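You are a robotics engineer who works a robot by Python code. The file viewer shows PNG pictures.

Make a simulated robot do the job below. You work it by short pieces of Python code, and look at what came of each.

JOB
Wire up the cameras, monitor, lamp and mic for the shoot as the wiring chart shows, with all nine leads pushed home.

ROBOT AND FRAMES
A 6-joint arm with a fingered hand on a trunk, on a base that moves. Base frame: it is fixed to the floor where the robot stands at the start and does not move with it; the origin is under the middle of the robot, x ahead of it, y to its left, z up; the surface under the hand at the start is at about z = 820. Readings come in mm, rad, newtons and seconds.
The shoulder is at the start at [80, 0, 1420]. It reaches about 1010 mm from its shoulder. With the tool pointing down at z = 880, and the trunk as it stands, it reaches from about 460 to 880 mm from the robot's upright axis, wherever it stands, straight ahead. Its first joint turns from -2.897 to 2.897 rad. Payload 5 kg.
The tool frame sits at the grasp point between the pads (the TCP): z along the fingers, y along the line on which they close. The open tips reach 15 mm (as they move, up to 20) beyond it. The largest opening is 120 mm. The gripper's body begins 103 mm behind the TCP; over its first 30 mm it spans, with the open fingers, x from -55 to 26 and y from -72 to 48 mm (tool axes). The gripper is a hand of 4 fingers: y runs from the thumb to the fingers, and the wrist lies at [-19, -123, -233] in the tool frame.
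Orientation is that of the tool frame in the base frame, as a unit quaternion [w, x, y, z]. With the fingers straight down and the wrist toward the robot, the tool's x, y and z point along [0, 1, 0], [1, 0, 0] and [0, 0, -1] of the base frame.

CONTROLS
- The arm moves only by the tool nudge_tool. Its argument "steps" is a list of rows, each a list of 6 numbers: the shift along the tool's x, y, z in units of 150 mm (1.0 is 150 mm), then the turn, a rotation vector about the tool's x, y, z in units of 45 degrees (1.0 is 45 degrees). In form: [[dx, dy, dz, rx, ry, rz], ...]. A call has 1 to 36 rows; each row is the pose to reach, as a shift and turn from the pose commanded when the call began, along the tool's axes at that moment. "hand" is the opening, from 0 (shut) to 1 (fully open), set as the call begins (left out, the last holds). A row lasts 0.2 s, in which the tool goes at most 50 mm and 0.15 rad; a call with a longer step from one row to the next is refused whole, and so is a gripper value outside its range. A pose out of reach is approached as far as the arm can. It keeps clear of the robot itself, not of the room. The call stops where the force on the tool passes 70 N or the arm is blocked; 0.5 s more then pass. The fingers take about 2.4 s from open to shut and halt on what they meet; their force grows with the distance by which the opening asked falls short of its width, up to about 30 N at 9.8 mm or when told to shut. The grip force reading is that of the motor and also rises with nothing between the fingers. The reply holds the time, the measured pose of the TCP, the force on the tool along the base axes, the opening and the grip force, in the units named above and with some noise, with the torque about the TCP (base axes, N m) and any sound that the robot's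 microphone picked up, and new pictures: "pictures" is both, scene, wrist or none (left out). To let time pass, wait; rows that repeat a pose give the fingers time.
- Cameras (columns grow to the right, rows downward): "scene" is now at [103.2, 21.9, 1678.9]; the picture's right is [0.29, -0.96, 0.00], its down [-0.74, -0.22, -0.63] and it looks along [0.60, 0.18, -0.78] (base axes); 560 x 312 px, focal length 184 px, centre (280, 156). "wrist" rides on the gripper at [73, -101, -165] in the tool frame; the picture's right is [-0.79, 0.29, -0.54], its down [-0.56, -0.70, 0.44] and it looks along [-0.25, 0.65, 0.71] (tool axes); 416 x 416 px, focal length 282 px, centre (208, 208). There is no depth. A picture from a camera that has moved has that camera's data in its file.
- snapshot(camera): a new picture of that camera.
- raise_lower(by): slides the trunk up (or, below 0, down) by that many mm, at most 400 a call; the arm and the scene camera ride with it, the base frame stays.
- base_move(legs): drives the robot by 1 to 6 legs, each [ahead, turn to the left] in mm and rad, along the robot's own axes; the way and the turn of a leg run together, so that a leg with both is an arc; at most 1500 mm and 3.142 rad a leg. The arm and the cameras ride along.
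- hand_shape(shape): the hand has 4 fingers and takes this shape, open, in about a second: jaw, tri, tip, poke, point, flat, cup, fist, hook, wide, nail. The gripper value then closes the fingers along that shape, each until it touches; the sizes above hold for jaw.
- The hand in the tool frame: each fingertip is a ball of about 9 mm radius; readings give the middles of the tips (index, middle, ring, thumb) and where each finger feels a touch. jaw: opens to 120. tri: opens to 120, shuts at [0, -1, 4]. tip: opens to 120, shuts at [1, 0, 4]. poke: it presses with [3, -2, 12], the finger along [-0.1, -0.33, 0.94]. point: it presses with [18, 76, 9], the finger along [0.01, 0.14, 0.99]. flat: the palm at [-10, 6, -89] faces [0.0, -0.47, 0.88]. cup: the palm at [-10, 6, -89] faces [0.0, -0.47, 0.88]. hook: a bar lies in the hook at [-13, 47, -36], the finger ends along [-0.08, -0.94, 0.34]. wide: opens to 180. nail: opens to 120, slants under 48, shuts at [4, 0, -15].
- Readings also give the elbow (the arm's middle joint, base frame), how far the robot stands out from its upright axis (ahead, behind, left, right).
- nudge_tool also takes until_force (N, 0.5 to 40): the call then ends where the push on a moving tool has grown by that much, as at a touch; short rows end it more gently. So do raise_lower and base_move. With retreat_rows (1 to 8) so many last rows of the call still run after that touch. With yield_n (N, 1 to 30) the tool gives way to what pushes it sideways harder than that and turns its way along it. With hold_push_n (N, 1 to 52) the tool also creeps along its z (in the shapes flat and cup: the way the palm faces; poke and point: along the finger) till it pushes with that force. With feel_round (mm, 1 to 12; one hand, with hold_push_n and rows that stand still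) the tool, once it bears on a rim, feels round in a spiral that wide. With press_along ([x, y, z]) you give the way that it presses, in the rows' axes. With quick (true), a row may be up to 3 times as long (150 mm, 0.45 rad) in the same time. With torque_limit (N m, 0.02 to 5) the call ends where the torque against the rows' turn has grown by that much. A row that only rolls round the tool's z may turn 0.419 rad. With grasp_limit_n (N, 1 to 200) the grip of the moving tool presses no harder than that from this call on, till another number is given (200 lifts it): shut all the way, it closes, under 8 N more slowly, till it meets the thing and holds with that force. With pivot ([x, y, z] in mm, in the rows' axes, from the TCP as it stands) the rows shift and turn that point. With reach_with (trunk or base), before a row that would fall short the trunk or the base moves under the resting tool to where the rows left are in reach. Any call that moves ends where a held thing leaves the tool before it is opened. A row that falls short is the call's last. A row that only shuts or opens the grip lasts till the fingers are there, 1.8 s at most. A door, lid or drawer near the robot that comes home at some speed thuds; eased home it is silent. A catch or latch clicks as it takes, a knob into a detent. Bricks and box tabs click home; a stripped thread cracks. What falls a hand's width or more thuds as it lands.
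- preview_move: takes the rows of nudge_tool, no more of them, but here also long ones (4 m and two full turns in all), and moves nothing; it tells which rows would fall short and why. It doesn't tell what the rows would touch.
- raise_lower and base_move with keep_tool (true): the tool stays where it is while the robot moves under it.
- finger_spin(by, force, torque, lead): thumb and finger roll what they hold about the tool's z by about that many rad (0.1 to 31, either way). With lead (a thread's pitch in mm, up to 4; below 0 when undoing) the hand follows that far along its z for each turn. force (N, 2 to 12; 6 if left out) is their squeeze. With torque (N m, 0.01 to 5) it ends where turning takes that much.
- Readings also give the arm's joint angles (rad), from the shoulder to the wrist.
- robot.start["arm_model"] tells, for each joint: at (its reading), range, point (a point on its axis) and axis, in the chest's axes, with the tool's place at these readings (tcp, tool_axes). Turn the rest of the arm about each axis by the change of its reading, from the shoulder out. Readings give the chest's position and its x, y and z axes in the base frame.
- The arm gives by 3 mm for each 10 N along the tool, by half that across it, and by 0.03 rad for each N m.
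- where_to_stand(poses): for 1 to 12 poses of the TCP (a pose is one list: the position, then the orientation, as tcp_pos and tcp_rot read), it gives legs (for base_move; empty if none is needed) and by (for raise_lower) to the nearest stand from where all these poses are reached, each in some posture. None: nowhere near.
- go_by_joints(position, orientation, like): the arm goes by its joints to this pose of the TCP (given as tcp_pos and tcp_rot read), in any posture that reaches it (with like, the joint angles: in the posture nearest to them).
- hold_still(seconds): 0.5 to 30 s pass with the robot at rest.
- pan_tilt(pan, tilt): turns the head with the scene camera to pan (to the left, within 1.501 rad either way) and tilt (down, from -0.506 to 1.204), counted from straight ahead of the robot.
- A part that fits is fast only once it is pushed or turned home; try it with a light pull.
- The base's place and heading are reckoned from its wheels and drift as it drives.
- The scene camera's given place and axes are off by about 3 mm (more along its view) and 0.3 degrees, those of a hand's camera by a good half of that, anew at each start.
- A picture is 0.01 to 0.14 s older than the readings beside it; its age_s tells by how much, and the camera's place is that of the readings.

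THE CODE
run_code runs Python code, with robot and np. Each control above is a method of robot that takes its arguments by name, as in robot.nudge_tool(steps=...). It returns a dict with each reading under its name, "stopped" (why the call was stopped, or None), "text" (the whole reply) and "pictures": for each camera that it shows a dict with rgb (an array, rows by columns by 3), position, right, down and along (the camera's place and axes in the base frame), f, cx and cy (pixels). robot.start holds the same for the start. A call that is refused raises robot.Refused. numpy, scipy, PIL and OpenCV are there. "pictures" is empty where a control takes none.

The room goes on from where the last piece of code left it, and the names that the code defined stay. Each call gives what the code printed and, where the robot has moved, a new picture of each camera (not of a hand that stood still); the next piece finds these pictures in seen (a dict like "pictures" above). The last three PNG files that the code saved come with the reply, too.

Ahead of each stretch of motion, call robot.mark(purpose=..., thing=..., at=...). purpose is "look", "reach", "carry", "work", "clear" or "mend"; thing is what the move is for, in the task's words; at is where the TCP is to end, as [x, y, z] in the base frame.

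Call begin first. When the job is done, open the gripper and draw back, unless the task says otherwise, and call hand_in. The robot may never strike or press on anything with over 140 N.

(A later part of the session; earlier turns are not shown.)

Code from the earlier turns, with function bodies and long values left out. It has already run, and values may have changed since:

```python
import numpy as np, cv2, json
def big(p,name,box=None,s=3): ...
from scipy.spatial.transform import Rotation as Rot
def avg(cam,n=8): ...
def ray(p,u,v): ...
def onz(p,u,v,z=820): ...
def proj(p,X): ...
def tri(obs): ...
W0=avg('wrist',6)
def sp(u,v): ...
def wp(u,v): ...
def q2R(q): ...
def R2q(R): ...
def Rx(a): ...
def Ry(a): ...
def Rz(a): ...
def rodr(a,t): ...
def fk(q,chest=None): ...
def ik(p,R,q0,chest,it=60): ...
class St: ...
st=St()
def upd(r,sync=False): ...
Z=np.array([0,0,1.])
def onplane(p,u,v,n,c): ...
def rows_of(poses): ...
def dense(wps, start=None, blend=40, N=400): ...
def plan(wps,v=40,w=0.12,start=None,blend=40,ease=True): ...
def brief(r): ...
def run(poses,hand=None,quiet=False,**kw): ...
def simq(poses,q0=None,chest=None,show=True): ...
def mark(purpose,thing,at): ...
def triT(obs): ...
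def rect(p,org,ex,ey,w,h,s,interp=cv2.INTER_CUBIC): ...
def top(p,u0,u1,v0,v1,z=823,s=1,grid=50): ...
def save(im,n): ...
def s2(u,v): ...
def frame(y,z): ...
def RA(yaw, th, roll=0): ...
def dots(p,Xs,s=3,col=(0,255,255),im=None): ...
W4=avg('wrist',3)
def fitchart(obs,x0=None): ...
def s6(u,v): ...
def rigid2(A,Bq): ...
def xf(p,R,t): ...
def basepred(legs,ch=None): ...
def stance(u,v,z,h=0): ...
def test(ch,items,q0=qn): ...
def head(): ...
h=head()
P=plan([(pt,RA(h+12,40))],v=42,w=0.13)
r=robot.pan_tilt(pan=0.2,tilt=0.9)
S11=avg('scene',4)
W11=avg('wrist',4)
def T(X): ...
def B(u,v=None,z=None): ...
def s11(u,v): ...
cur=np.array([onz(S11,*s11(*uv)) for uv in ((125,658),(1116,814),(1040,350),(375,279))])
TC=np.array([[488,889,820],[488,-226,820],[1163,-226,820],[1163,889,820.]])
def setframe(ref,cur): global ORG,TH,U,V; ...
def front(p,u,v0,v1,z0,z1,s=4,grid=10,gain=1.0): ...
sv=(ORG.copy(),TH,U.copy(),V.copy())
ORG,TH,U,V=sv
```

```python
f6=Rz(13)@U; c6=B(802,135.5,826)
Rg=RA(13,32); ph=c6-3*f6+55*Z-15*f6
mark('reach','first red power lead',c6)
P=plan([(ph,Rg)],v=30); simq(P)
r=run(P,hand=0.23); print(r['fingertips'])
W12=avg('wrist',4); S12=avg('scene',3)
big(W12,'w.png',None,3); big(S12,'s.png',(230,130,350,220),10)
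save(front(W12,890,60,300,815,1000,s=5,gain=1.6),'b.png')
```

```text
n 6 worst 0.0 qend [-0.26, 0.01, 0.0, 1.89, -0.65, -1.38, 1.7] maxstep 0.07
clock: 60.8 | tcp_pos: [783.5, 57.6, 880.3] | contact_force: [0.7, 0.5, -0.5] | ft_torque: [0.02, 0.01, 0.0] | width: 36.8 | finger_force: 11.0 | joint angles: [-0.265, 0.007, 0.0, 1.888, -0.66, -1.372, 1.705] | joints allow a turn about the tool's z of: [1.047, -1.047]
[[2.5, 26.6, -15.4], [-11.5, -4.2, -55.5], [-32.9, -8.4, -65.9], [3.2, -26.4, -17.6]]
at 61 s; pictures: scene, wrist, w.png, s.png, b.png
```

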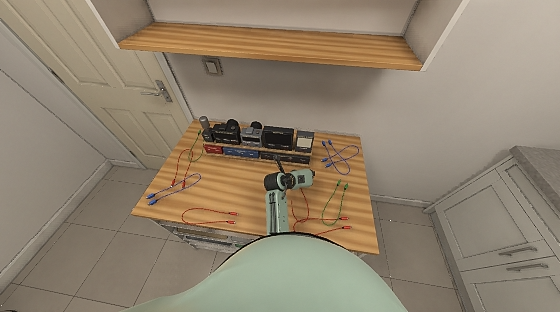

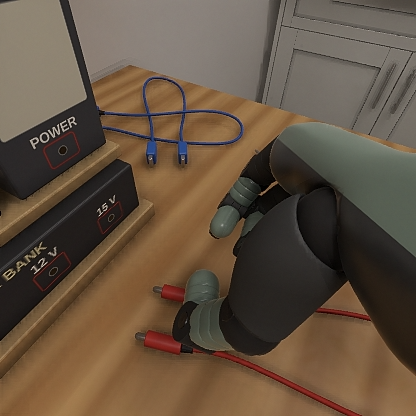

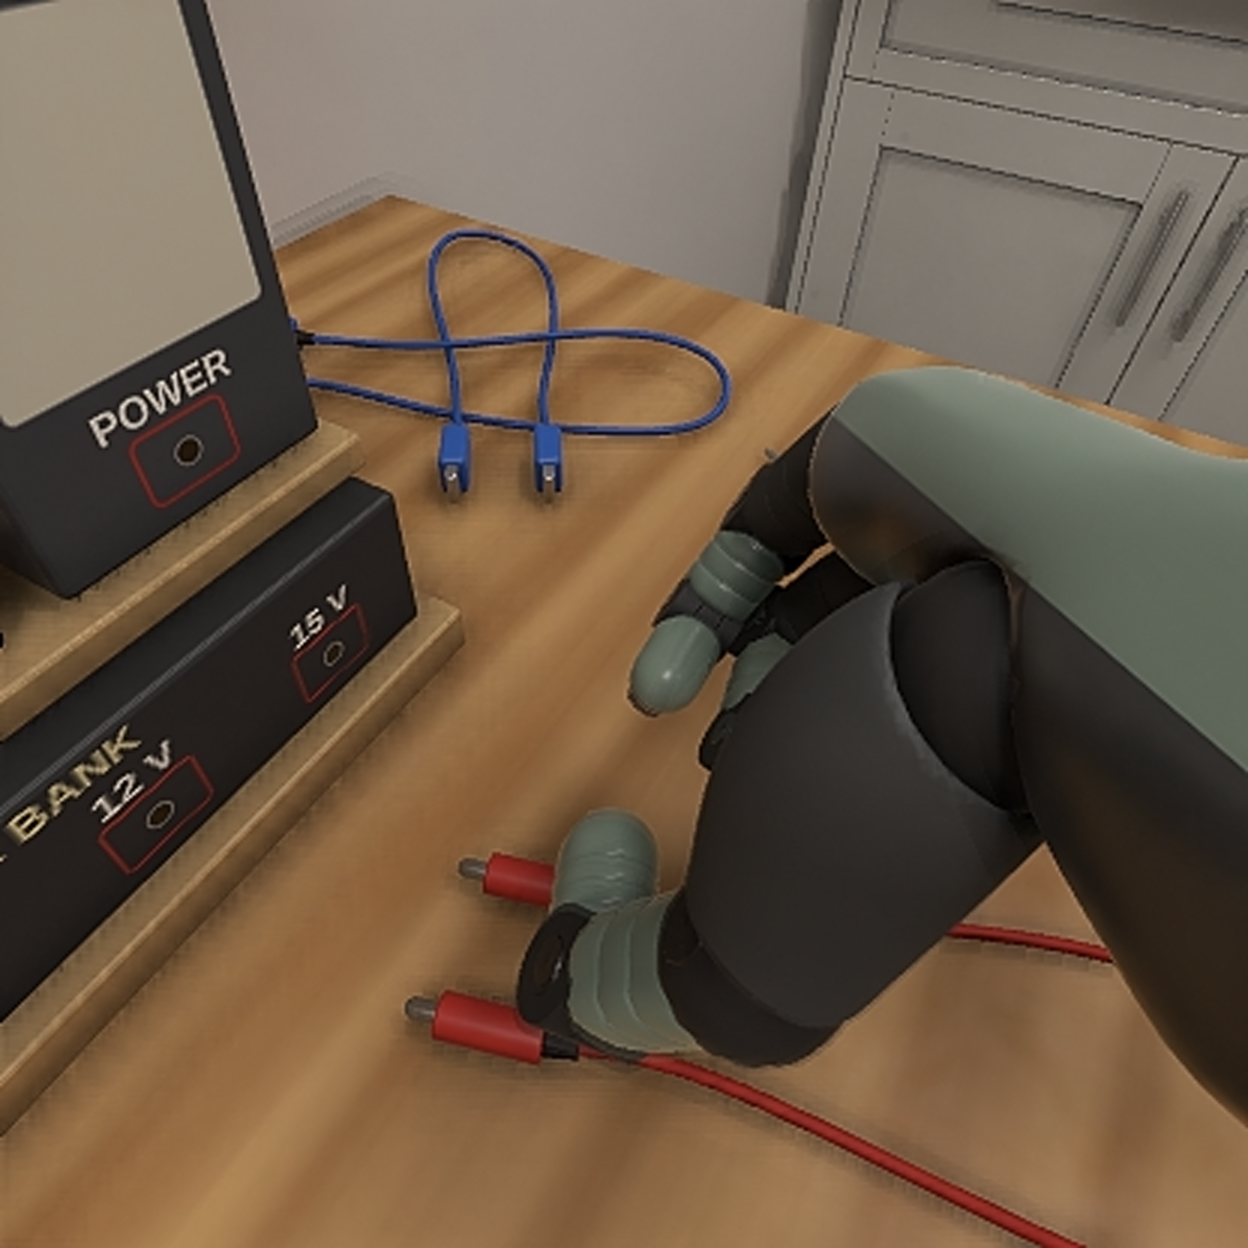

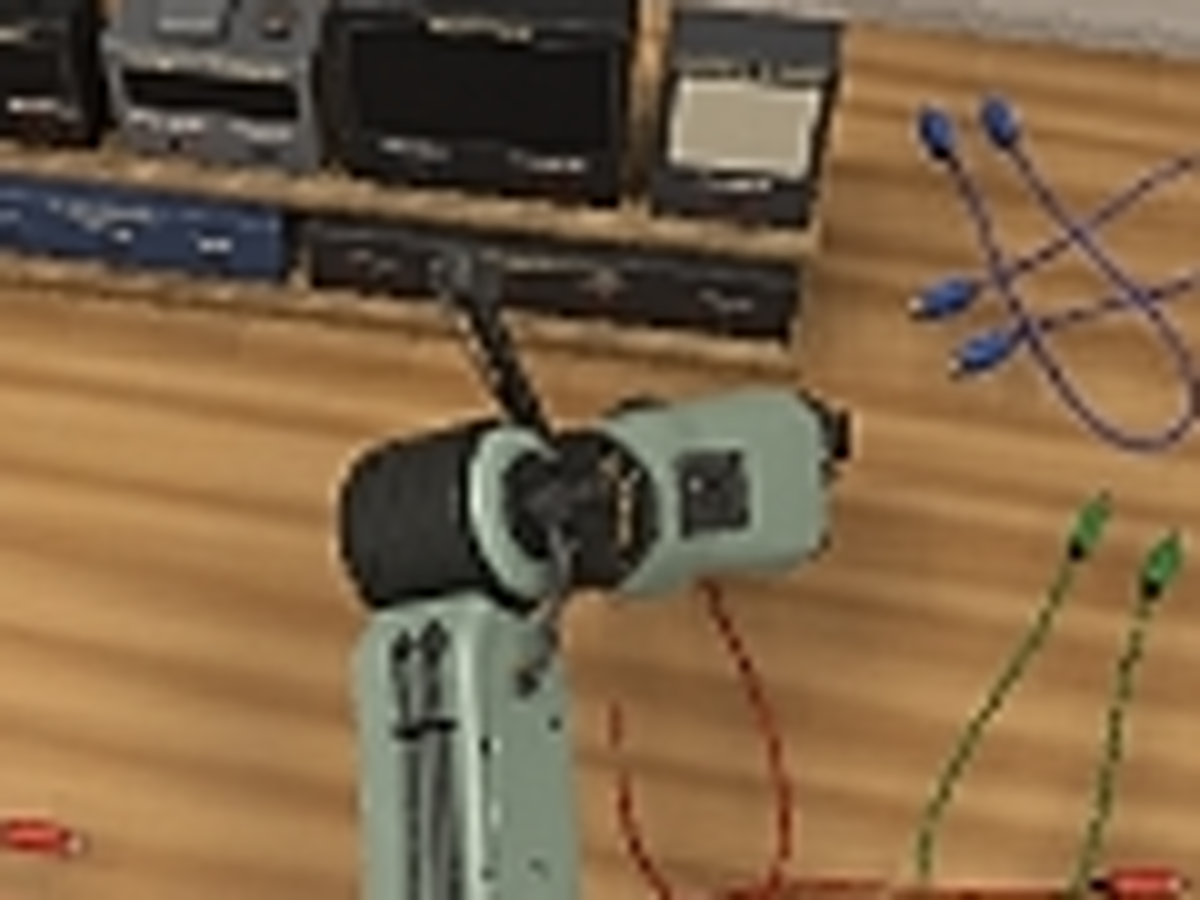

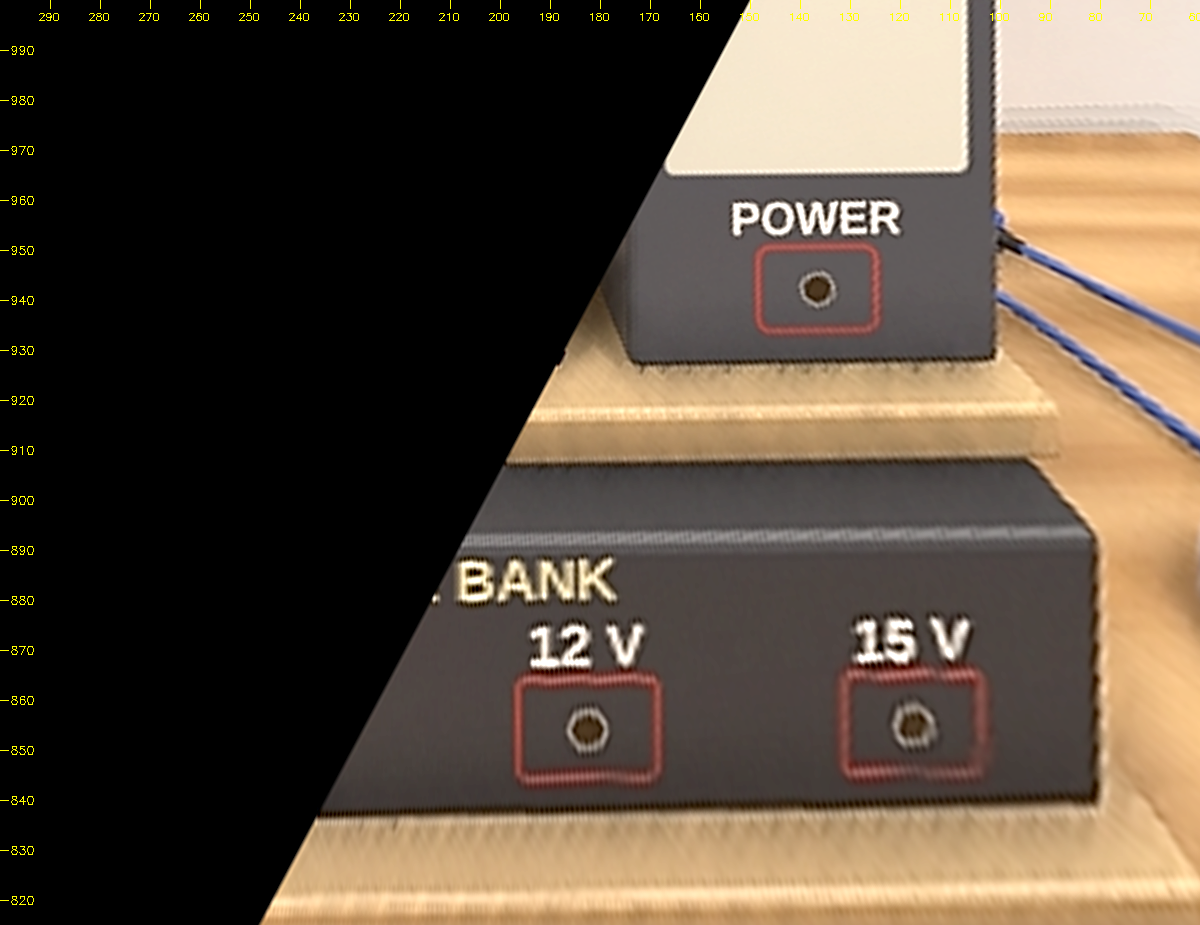

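```python
def avg(cam,n=6):
    ps=[robot.snapshot(camera=cam)['pictures'][cam] for i in range(n)]
    q=dict(ps[-1]); q['rgb']=np.clip(np.mean([p['rgb'].astype(np.float32) for p in ps],0),0,255).astype(np.uint8)
    q['position']=np.mean([p['position'] for p in ps],0)
    M=Rot.from_matrix([np.array([p['right'],p['down'],p['along']]).T for p in ps]).mean().as_matrix()
    q['right'],q['down'],q['along']=M.T; q['sd']=np.std([p['position'] for p in ps],0); return q
Wb=avg('wrist',6); print(Wb['position'],Wb['sd'],W12['position'])
W12=Wb
def unfront(p,u,v,z): return proj(p,B(u,v,z))
def pf(v1,z1,s,x,y): return (v1-x/s,z1-y/s)
obs={'15':((924,737),(913,725)),'12':((598,743),(587,731)),'lamp':((840,271),(817,289))}
for k,(a,b) in obs.items():
    print(k,triT([(W11,*unfront(W11,890,*pf(300,1000,5,*a))),(W12,*unfront(W12,890,*pf(300,1000,5,*b)))]))
print('r6 tip',triT([(W11,*wp(470,941)),(W12,*wp(459,867))]),'r5 tip',triT([(W11,*wp(441,1044)),(W12,*wp(406,1007))]))
save(top(W12,740,860,110,220,z=826,s=8,grid=10),'a.png')
big(W12,'w.png',(120,150,300,370),6)
```

```text
[ 742.5  155.6 1057.1] [0. 0. 0.] [ 742.5  155.6 1057.1]
15 (array([894.5, 113.5, 847.9]), [[-0.7, -0.2], [0.9, 0.4]])
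12 (array([883.6, 183.2, 861.3]), [[-1.0, 0.6], [1.6, -0.6]])
lamp (array([913.3, 122.1, 924.2]), [[-1.1, 0.2], [1.7, 0.1]])
r6 tip (array([832.5, 137.5, 806.7]), [[-0.0, 0.0], [-0.0, -0.0]]) r5 tip (array([819.1, 178.7, 807.9]), [[-0.2, 0.5], [0.3, -0.7]])
at 61 s; pictures: a.png, w.png
```

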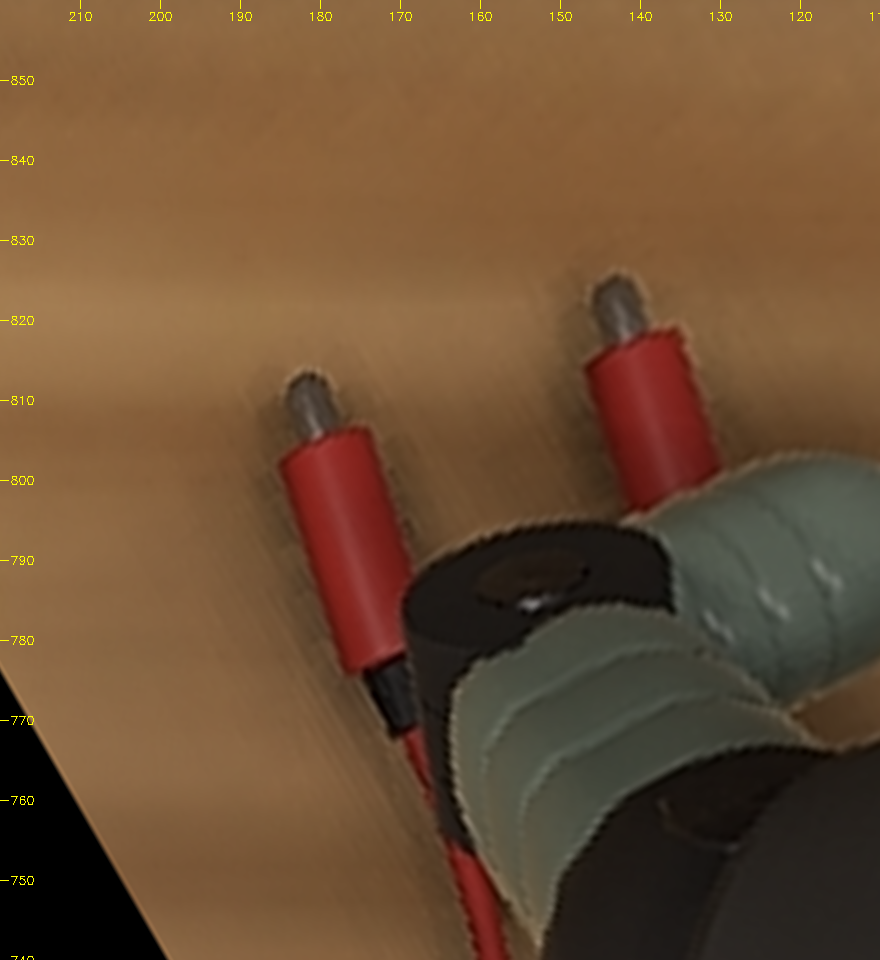

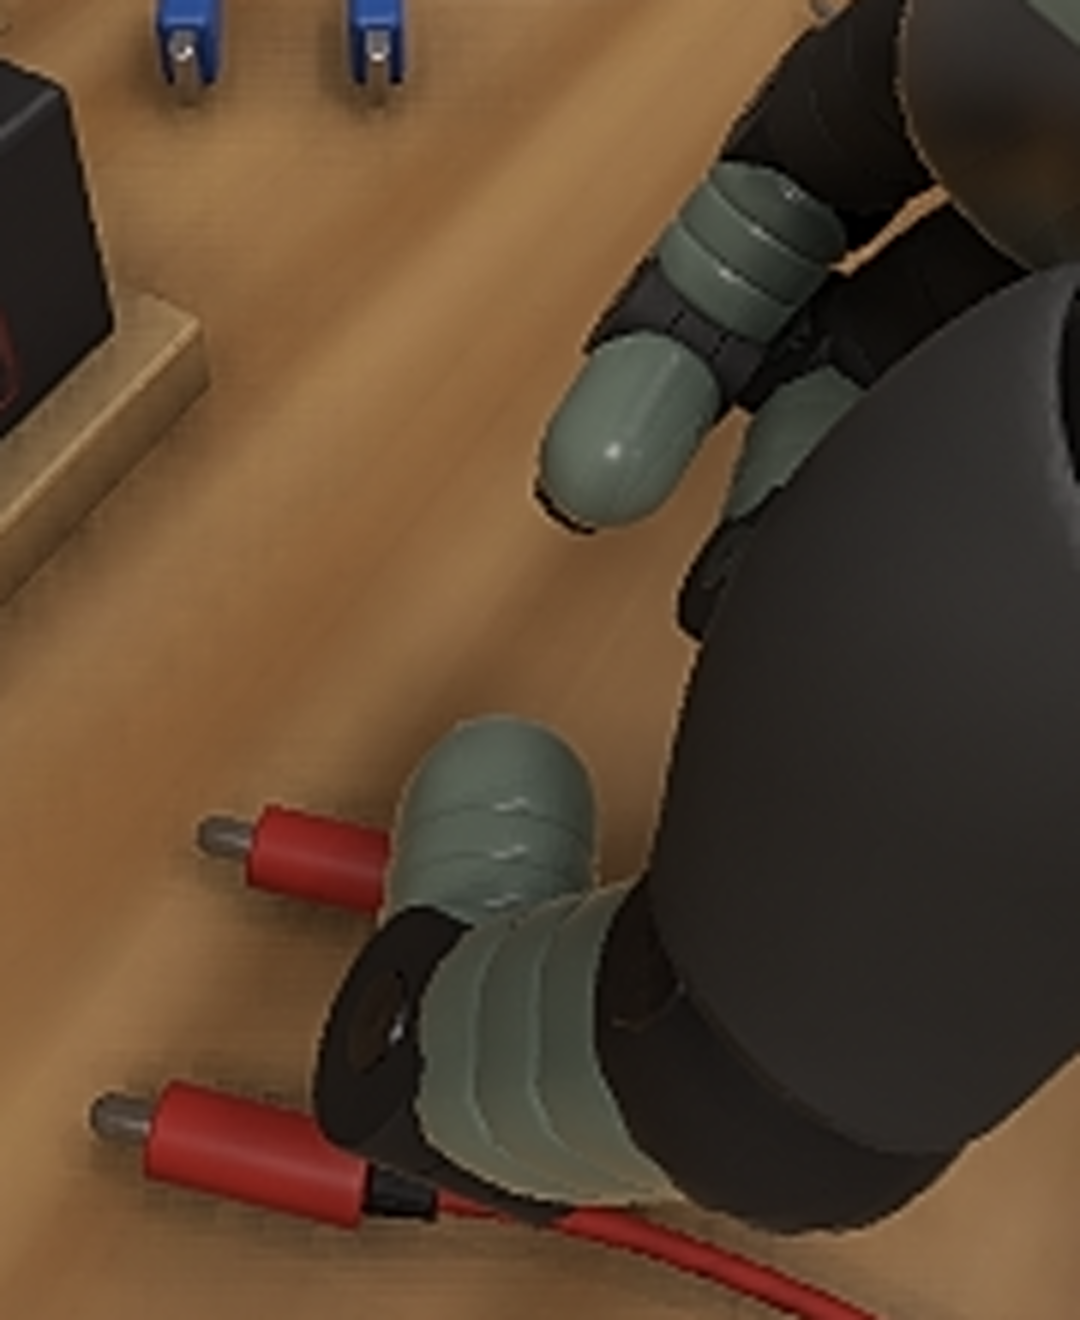

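```python
r=robot.hand_shape(shape='tip'); upd(r)
r=run([(st.cp,st.cR)],hand=0.23); print(r['fingertips'])
W13=avg('wrist',4)
def tipsdots(p,r,s=3,im=None):
    return dots(p,[st.p+st.R@np.array(t) for t in r['fingertips']]+[st.p],s,im=im)
save(tipsdots(W13,r),'w.png')
```

```text
clock: 64.2 | tcp_pos: [783.5, 57.6, 880.3] | contact_force: [0.5, 0.2, -0.2] | mean force: [0.15, -0.07, -0.14] | ft_torque: [0.01, 0.01, -0.02] | width: 23.8 | finger_force: 0.1 | joint angles: [-0.265, 0.007, 0.0, 1.888, -0.66, -1.374, 1.705] | joints allow a turn about the tool's z of: [1.047, -1.047]
[[1.2, 21.1, 4.7], [-12.4, -3.8, -55.9], [-33.0, -9.5, -65.6], [-0.3, -22.2, 4.1]]
at 64 s; pictures: scene, wrist, w.png
```

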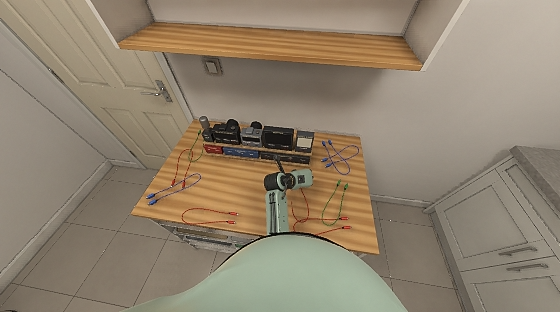

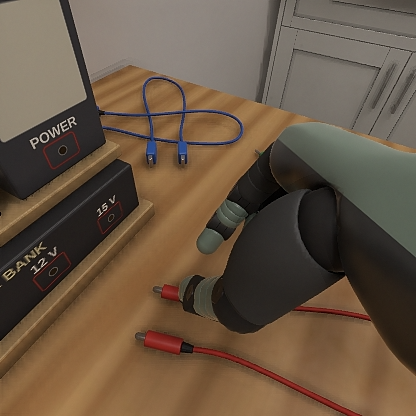

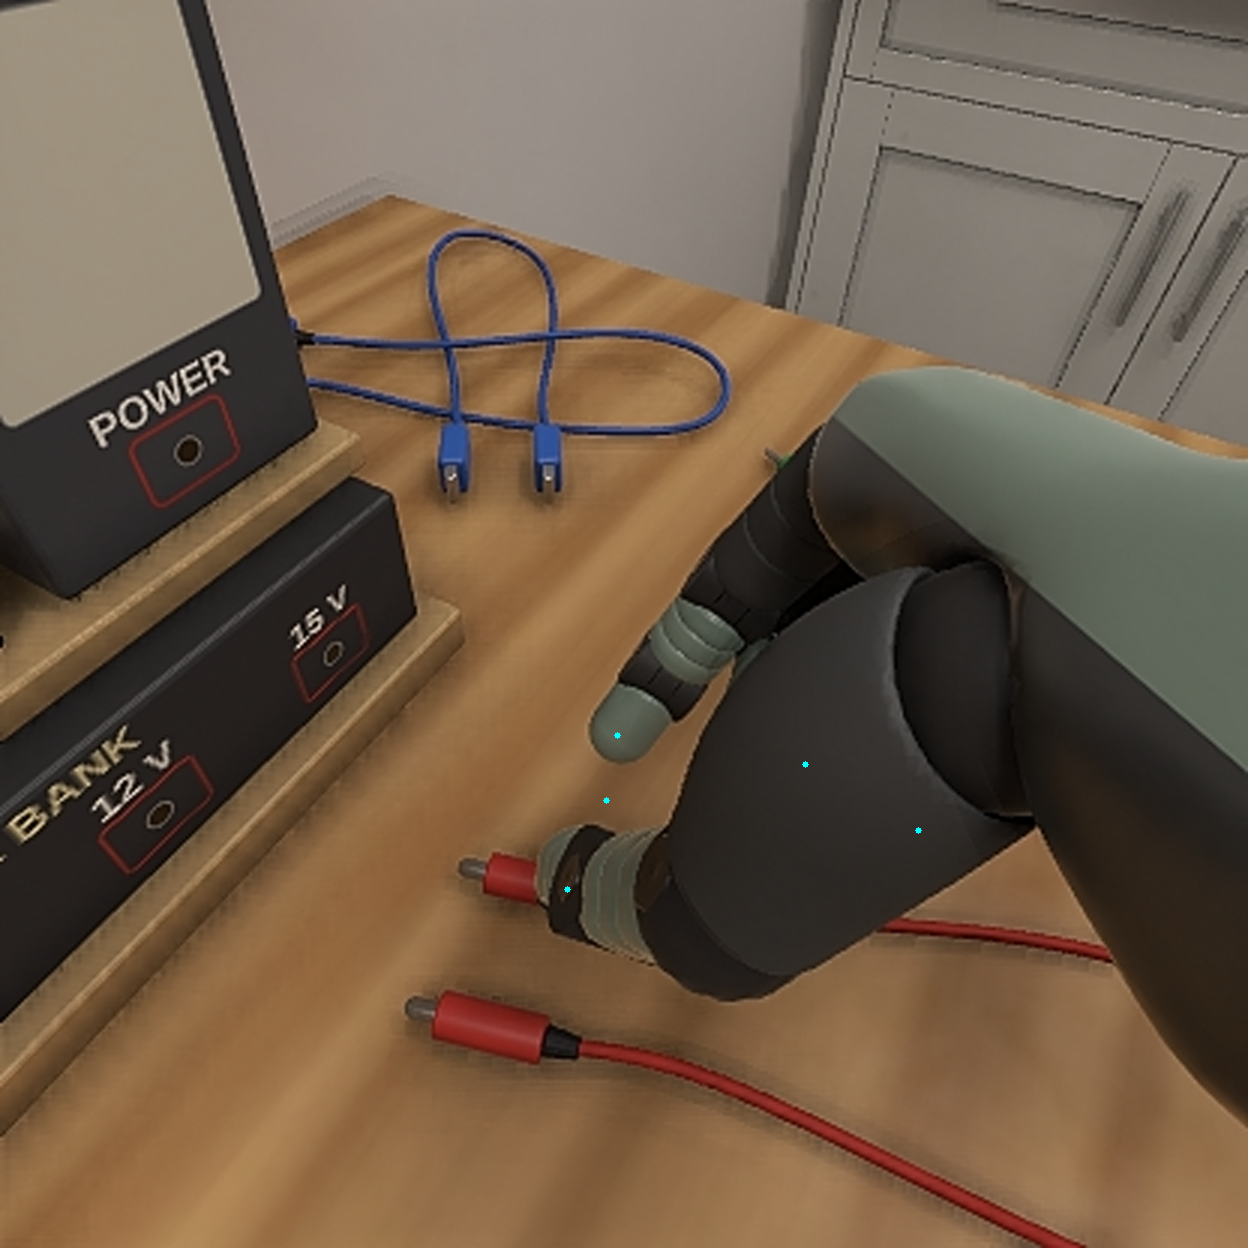

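```python
PINCH=np.array([0.5,0,4.4])
def off(): return st.cp-st.p
f6=Rz(15.5)@U; g=B(816.3,140.3,829)-17*f6; Rg=RA(15.5,35)
tg=g-Rg@PINCH
print('off',off(),np.degrees(Rot.from_matrix(st.cR@st.R.T).as_rotvec()))
r=run(plan([(tg+off()+14*Z,Rg)],v=25))
print(T(st.p+st.R@PINCH),T(g))
W14=avg('wrist',3); save(top(W14,740,860,90,200,z=826,s=8,grid=10),'a.png'); save(tipsdots(W14,r),'w.png')
```

```text
off [ 0.5 -0.2  0.7] [0.2 0.4 0. ]
clock: 65.2 | tcp_pos: [795.6, 58.3, 845.5] | contact_force: [-0.3, -0.2, -0.4] | ft_torque: [0.02, 0.0, -0.01] | width: 25.9 | finger_force: 0.1 | joint angles: [-0.244, -0.012, 0.0, 1.785, -0.653, -1.197, 1.759] | joints allow a turn about the tool's z of: [1.745, -0.873]
[798.8 134.3 842.2] [799.9 135.8 829. ]
at 65 s; pictures: scene, wrist, a.png, w.png
```

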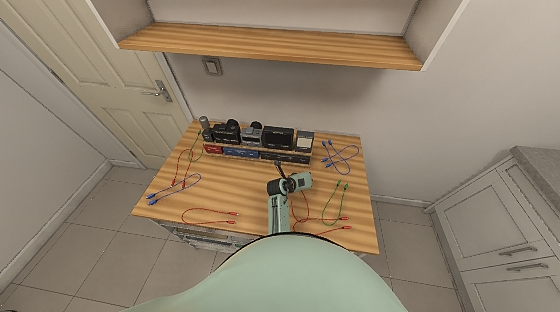

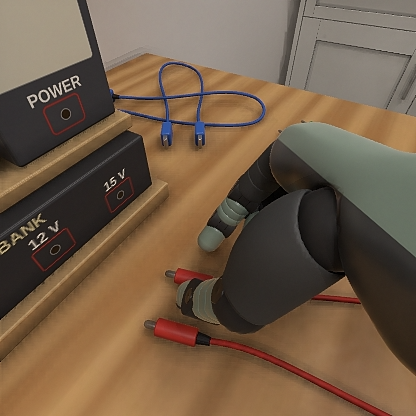

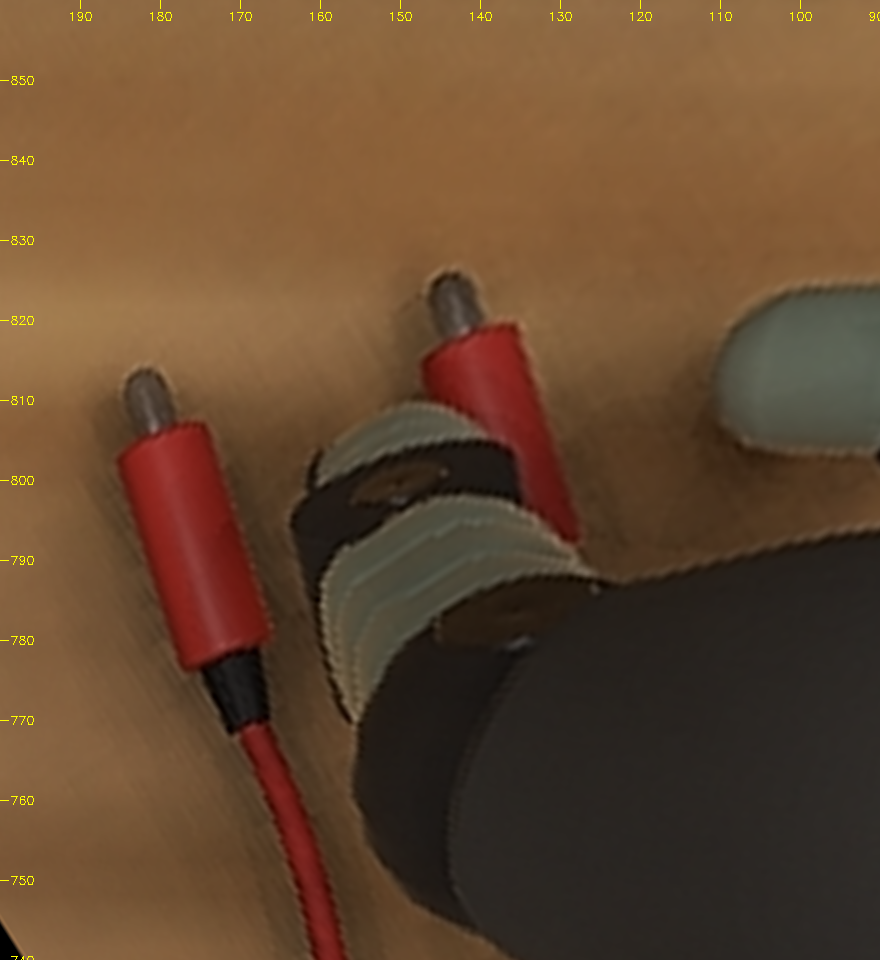

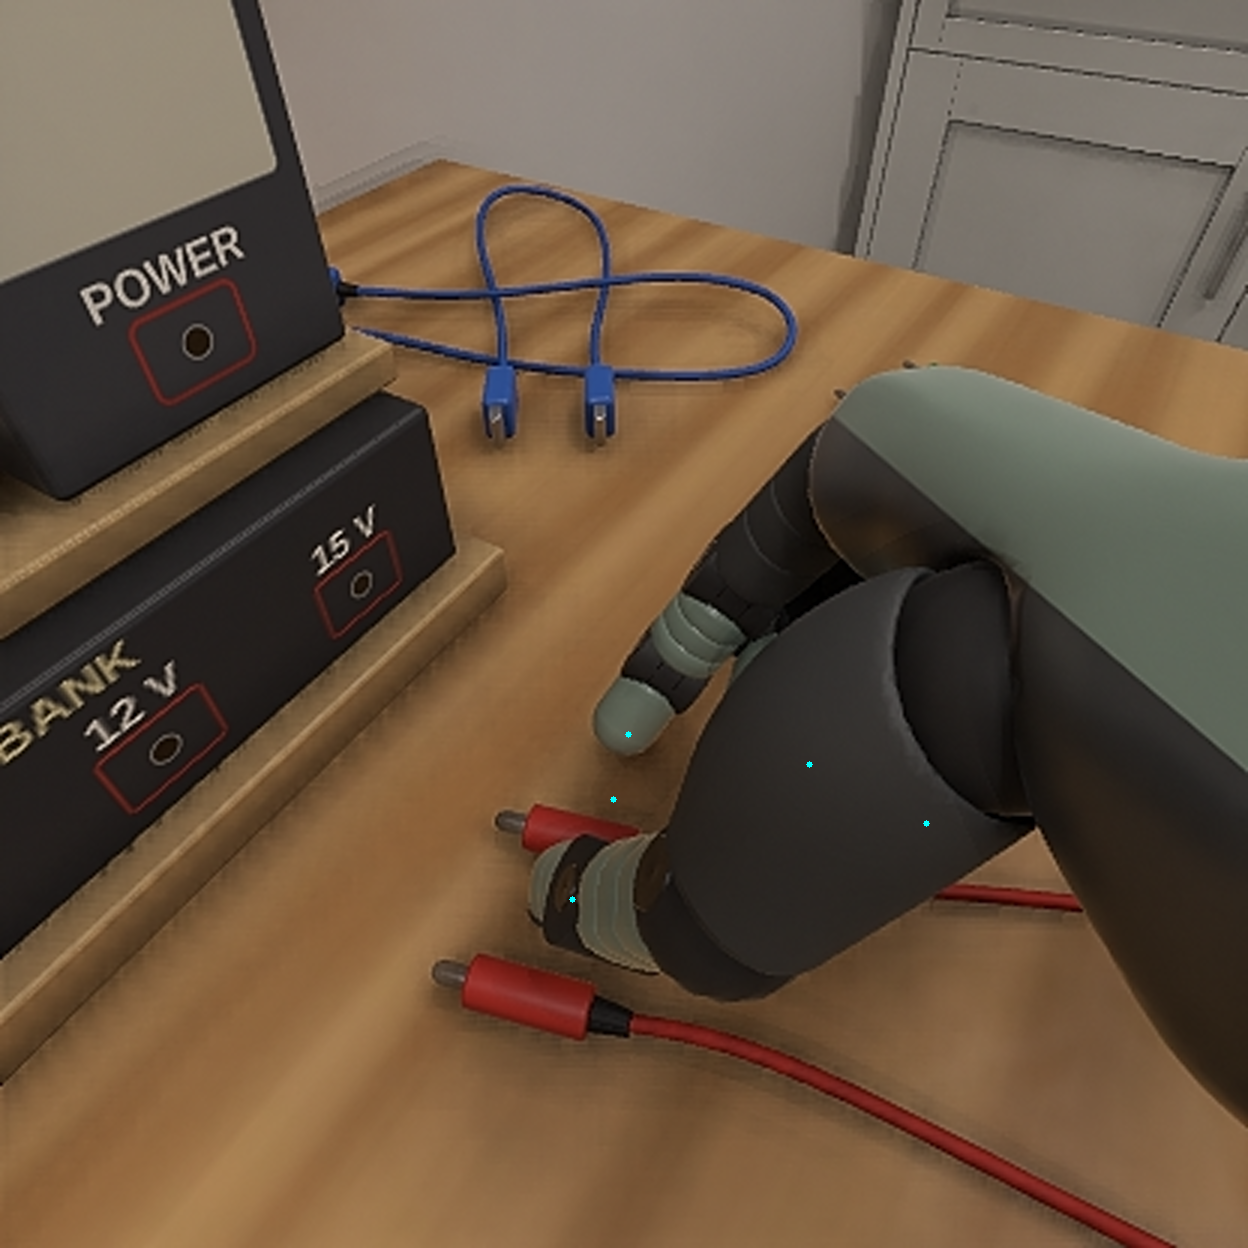

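```python
g=B(817,140.5,829)-17*f6; tg=g-Rg@PINCH
r=run(plan([(tg+off()-4*Z,Rg)],v=3,ease=False),until_force=2)
print(T(st.p+st.R@PINCH),r['fingertips'])
r=run([(st.cp,st.cR)],hand=0.0); print(r['fingertips'])
W15=avg('wrist',3); big(W15,'w.png',(120,180,280,340),7)
```

```text
STOPPED stopped in row 5: the force on the tool changed by as much as was asked; the commanded pose now lies on the row's line, as far along as the tool got
clock: 66.7 | tcp_pos: [799.3, 58.3, 837.5] | contact_force: [0.1, -0.9, -0.1] | ft_torque: [0.0, -0.02, 0.02] | width: 25.7 | finger_force: 0.1 | touch: [-, -, -, [-7.2, -25.2, 14.9]] | joint angles: [-0.244, -0.01, 0.0, 1.758, -0.658, -1.176, 1.777] | joints allow a turn about the tool's z of: [1.745, -0.873] | stopped in row 5: the force on the tool changed by as much as was asked; the commanded pose now lies on the row's line, as far along as the tool got
[802.5 134.6 834.2] [[0.0, 21.9, 4.8], [-11.8, -3.9, -54.6], [-32.7, -8.3, -64.6], [0.0, -25.0, 3.2]]
clock: 68.2 | tcp_pos: [797.5, 58.1, 839.5] | contact_force: [-0.9, 0.9, 4.2] | mean force: [-0.26, 0.0, 1.07] | ft_torque: [-0.01, 0.01, 0.0] | width: 0.0 | finger_force: 5.1 | touch: [[-0.6, 4.1, 9.4], -, -, [-1.5, -3.3, 8.6]] | joint angles: [-0.246, -0.01, 0.0, 1.763, -0.66, -1.18, 1.777] | joints allow a turn about the tool's z of: [1.745, -0.873]
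[[3.4, 9.2, 4.1], [-12.4, -3.7, -59.9], [-33.7, -8.6, -68.6], [1.5, -8.9, 3.7]]
at 68 s; pictures: scene, wrist, w.png
```

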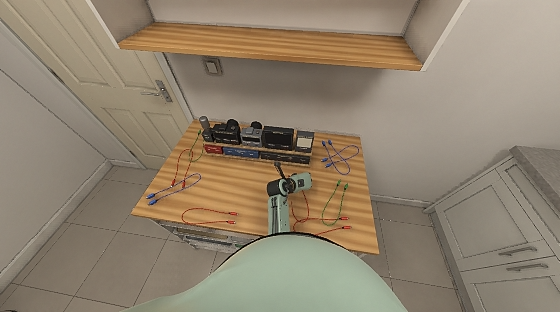

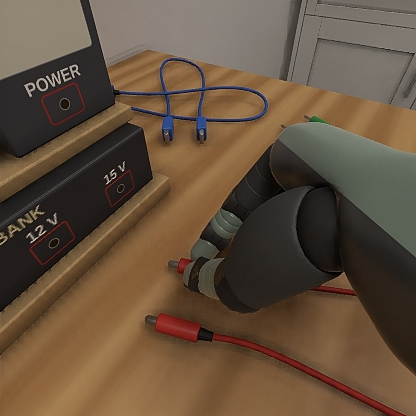

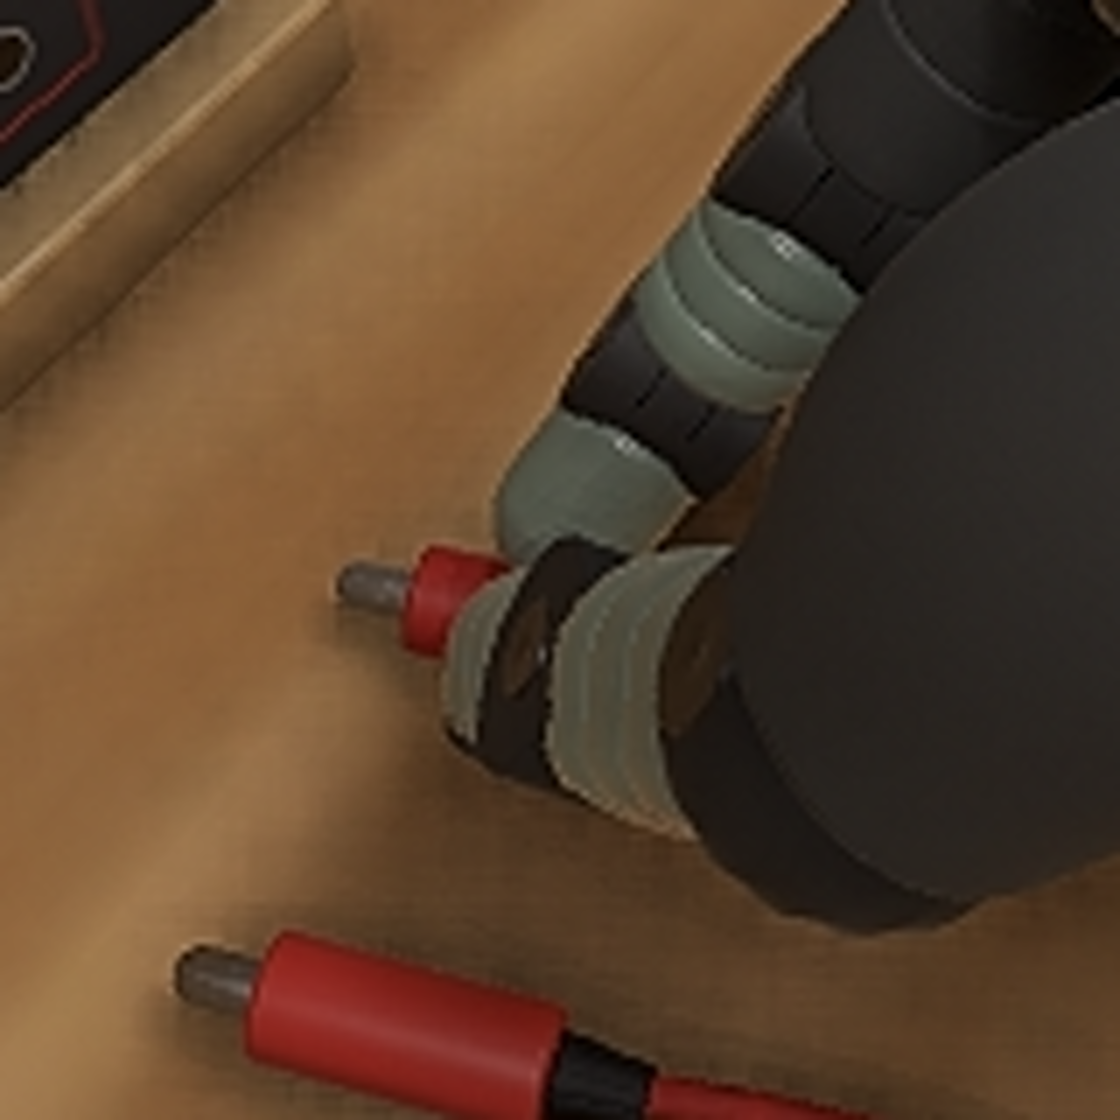

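```python
NP=np.array([3.5,0,-16.])
f5=Rz(16)@U; g=B(805.3,179.3,832)-17*f5; Rg=RA(16,20); tg=g-Rg@NP
mark('mend','first red power lead',tg)
r=run(plan([(st.cp+30*Z,st.cR),(tg+38*Z+off(),Rg)],v=25,blend=15))
r=robot.hand_shape(shape='nail'); upd(r)
r=run([(st.cp,st.cR)],hand=0.21)
print(r['fingertips'])
W16=avg('wrist',3); save(top(W16,740,860,110,220,z=826,s=8,grid=10),'a.png'); save(tipsdots(W16,r),'w.png')
```

```text
STOPPED stopped in row 3: the held thing left the tool; the commanded pose is now the measured one
clock: 69.3 | tcp_pos: [797.7, 60.6, 852.2] | contact_force: [-0.2, -0.7, -0.4] | ft_torque: [0.0, 0.02, -0.01] | width: 0.0 | finger_force: 10.4 | joint angles: [-0.251, -0.003, 0.0, 1.801, -0.648, -1.23, 1.744] | joints allow a turn about the tool's z of: [1.745, -0.873] | stopped in row 3: the held thing left the tool; the commanded pose is now the measured one
clock: 72.7 | tcp_pos: [797.5, 62.2, 851.6] | contact_force: [-0.5, 1.0, 0.2] | mean force: [0.15, -0.04, -0.02] | ft_torque: [0.0, 0.04, -0.01] | width: 25.4 | finger_force: 0.1 | joint angles: [-0.251, -0.003, 0.0, 1.801, -0.648, -1.229, 1.745] | joints allow a turn about the tool's z of: [1.745, -0.873]
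[[4.0, 21.8, -15.2], [-11.8, -4.3, -55.8], [-33.0, -8.5, -65.1], [3.6, -23.2, -16.6]]
at 73 s; pictures: scene, wrist, a.png, w.png
```

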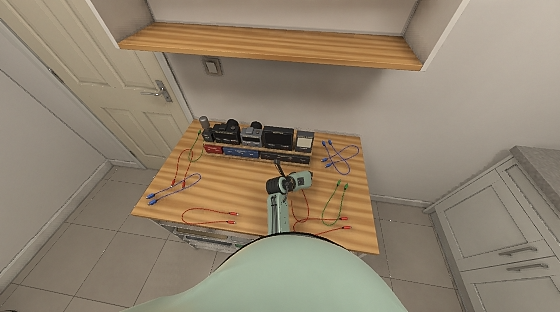

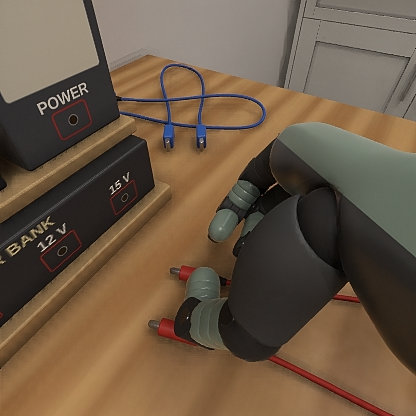

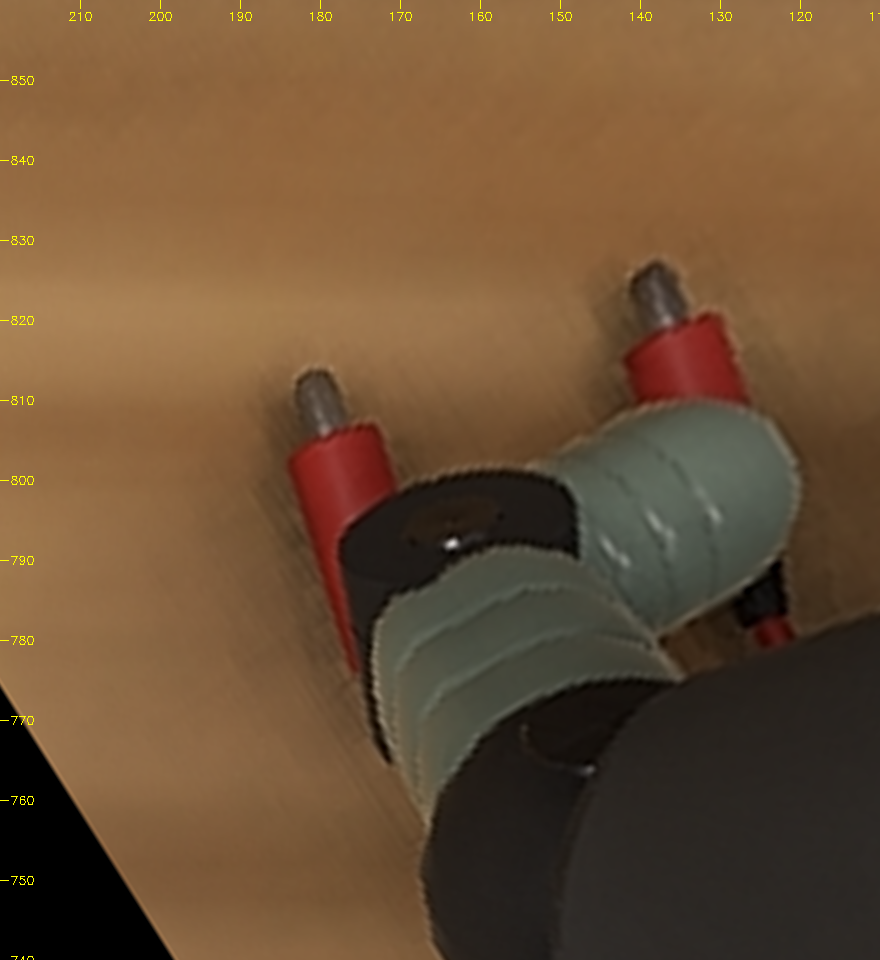

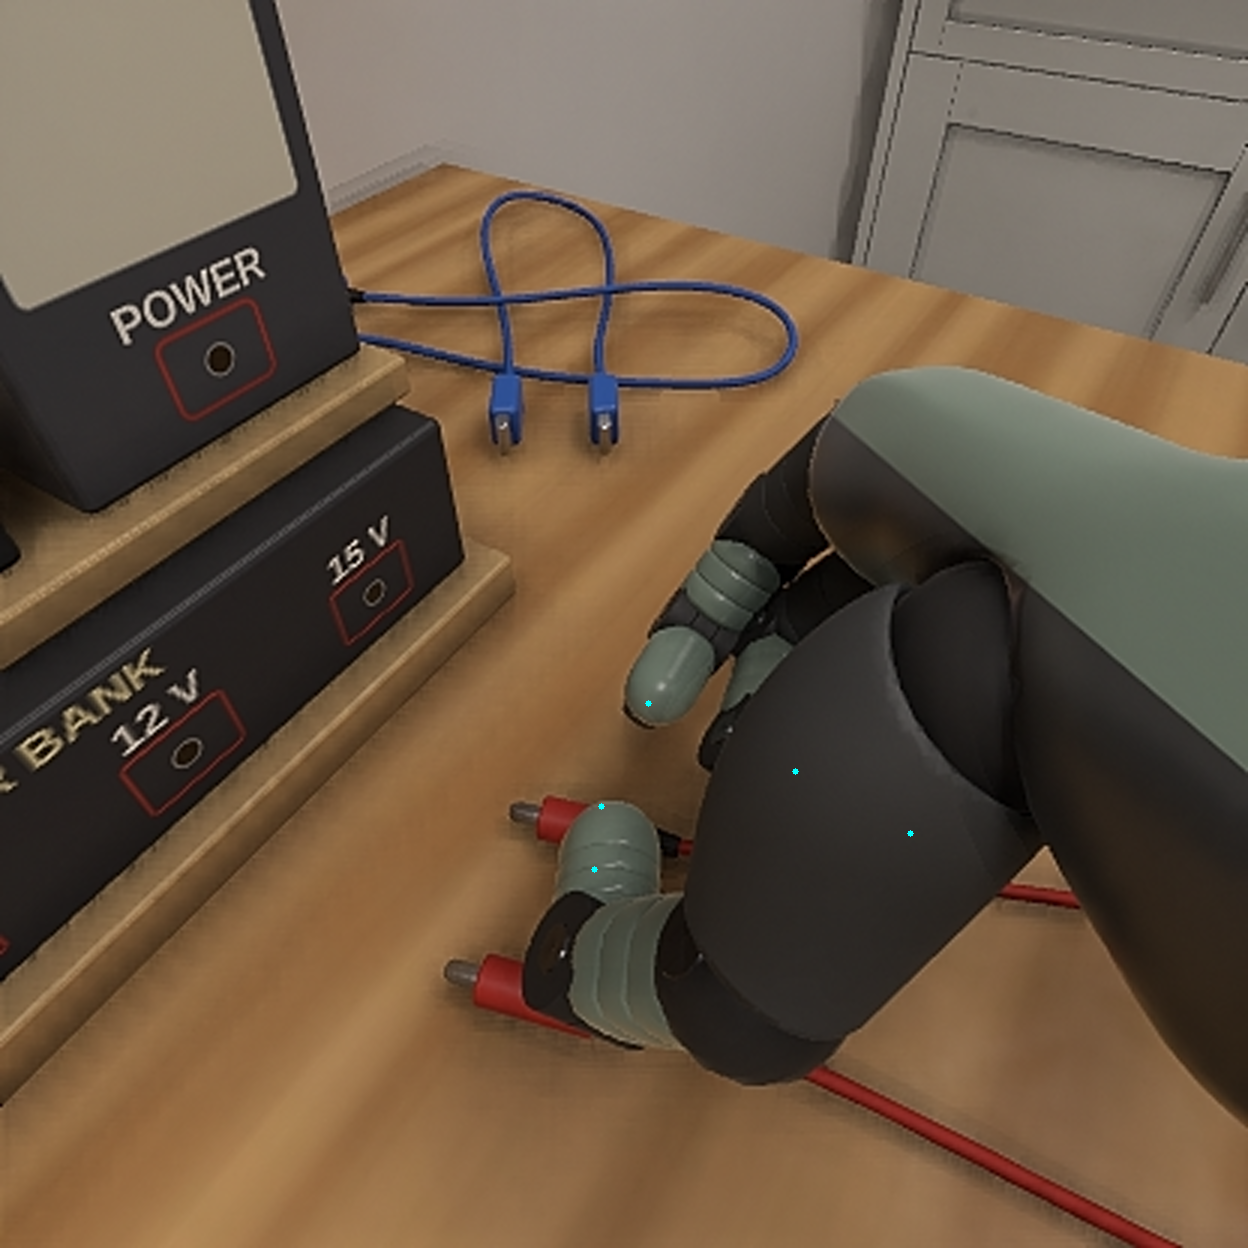

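```python
mark('reach','first red power lead',tg)
r=run(plan([(tg+26*Z+off(),Rg),(tg+9*Z+off(),Rg)],v=20,blend=6))
print(T(st.p+st.R@NP),T(g))
W17=avg('wrist',3)
r=run(plan([(tg+off()-5*Z,Rg)],v=2.5,ease=False),until_force=2)
print(T(st.p+st.R@NP),r['fingertips'])
W18=avg('wrist',3)
save(top(W17,740,860,110,220,z=826,s=8,grid=10),'a.png'); save(tipsdots(W18,r),'w.png')
```

```text
clock: 74.2 | tcp_pos: [794.3, 97.3, 825.9] | contact_force: [-0.1, 0.1, -0.6] | ft_torque: [0.0, 0.0, -0.02] | width: 26.2 | finger_force: 0.0 | joint angles: [-0.347, 0.122, 0.0, 1.665, -0.658, -1.473, 1.665] | joints allow a turn about the tool's z of: [1.222, -4.014]
[788.9 171.6 842.1] [789.  174.6 832. ]
STOPPED stopped in row 4: the force on the tool changed by as much as was asked; the commanded pose now lies on the row's line, as far along as the tool got
clock: 75.4 | tcp_pos: [794.6, 99.3, 822.2] | contact_force: [-0.5, -0.2, 0.1] | ft_torque: [0.02, -0.02, 0.03] | width: 26.3 | finger_force: 0.0 | joint angles: [-0.349, 0.122, 0.0, 1.653, -0.66, -1.464, 1.674] | joints allow a turn about the tool's z of: [1.222, -4.189] | stopped in row 4: the force on the tool changed by as much as was asked; the commanded pose now lies on the row's line, as far along as the tool got
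[789.  173.7 838.4] [[4.0, 21.8, -15.2], [-11.6, -3.9, -55.5], [-33.0, -8.7, -65.3], [3.6, -23.2, -16.6]]
at 76 s; pictures: scene, wrist, a.png, w.png
```

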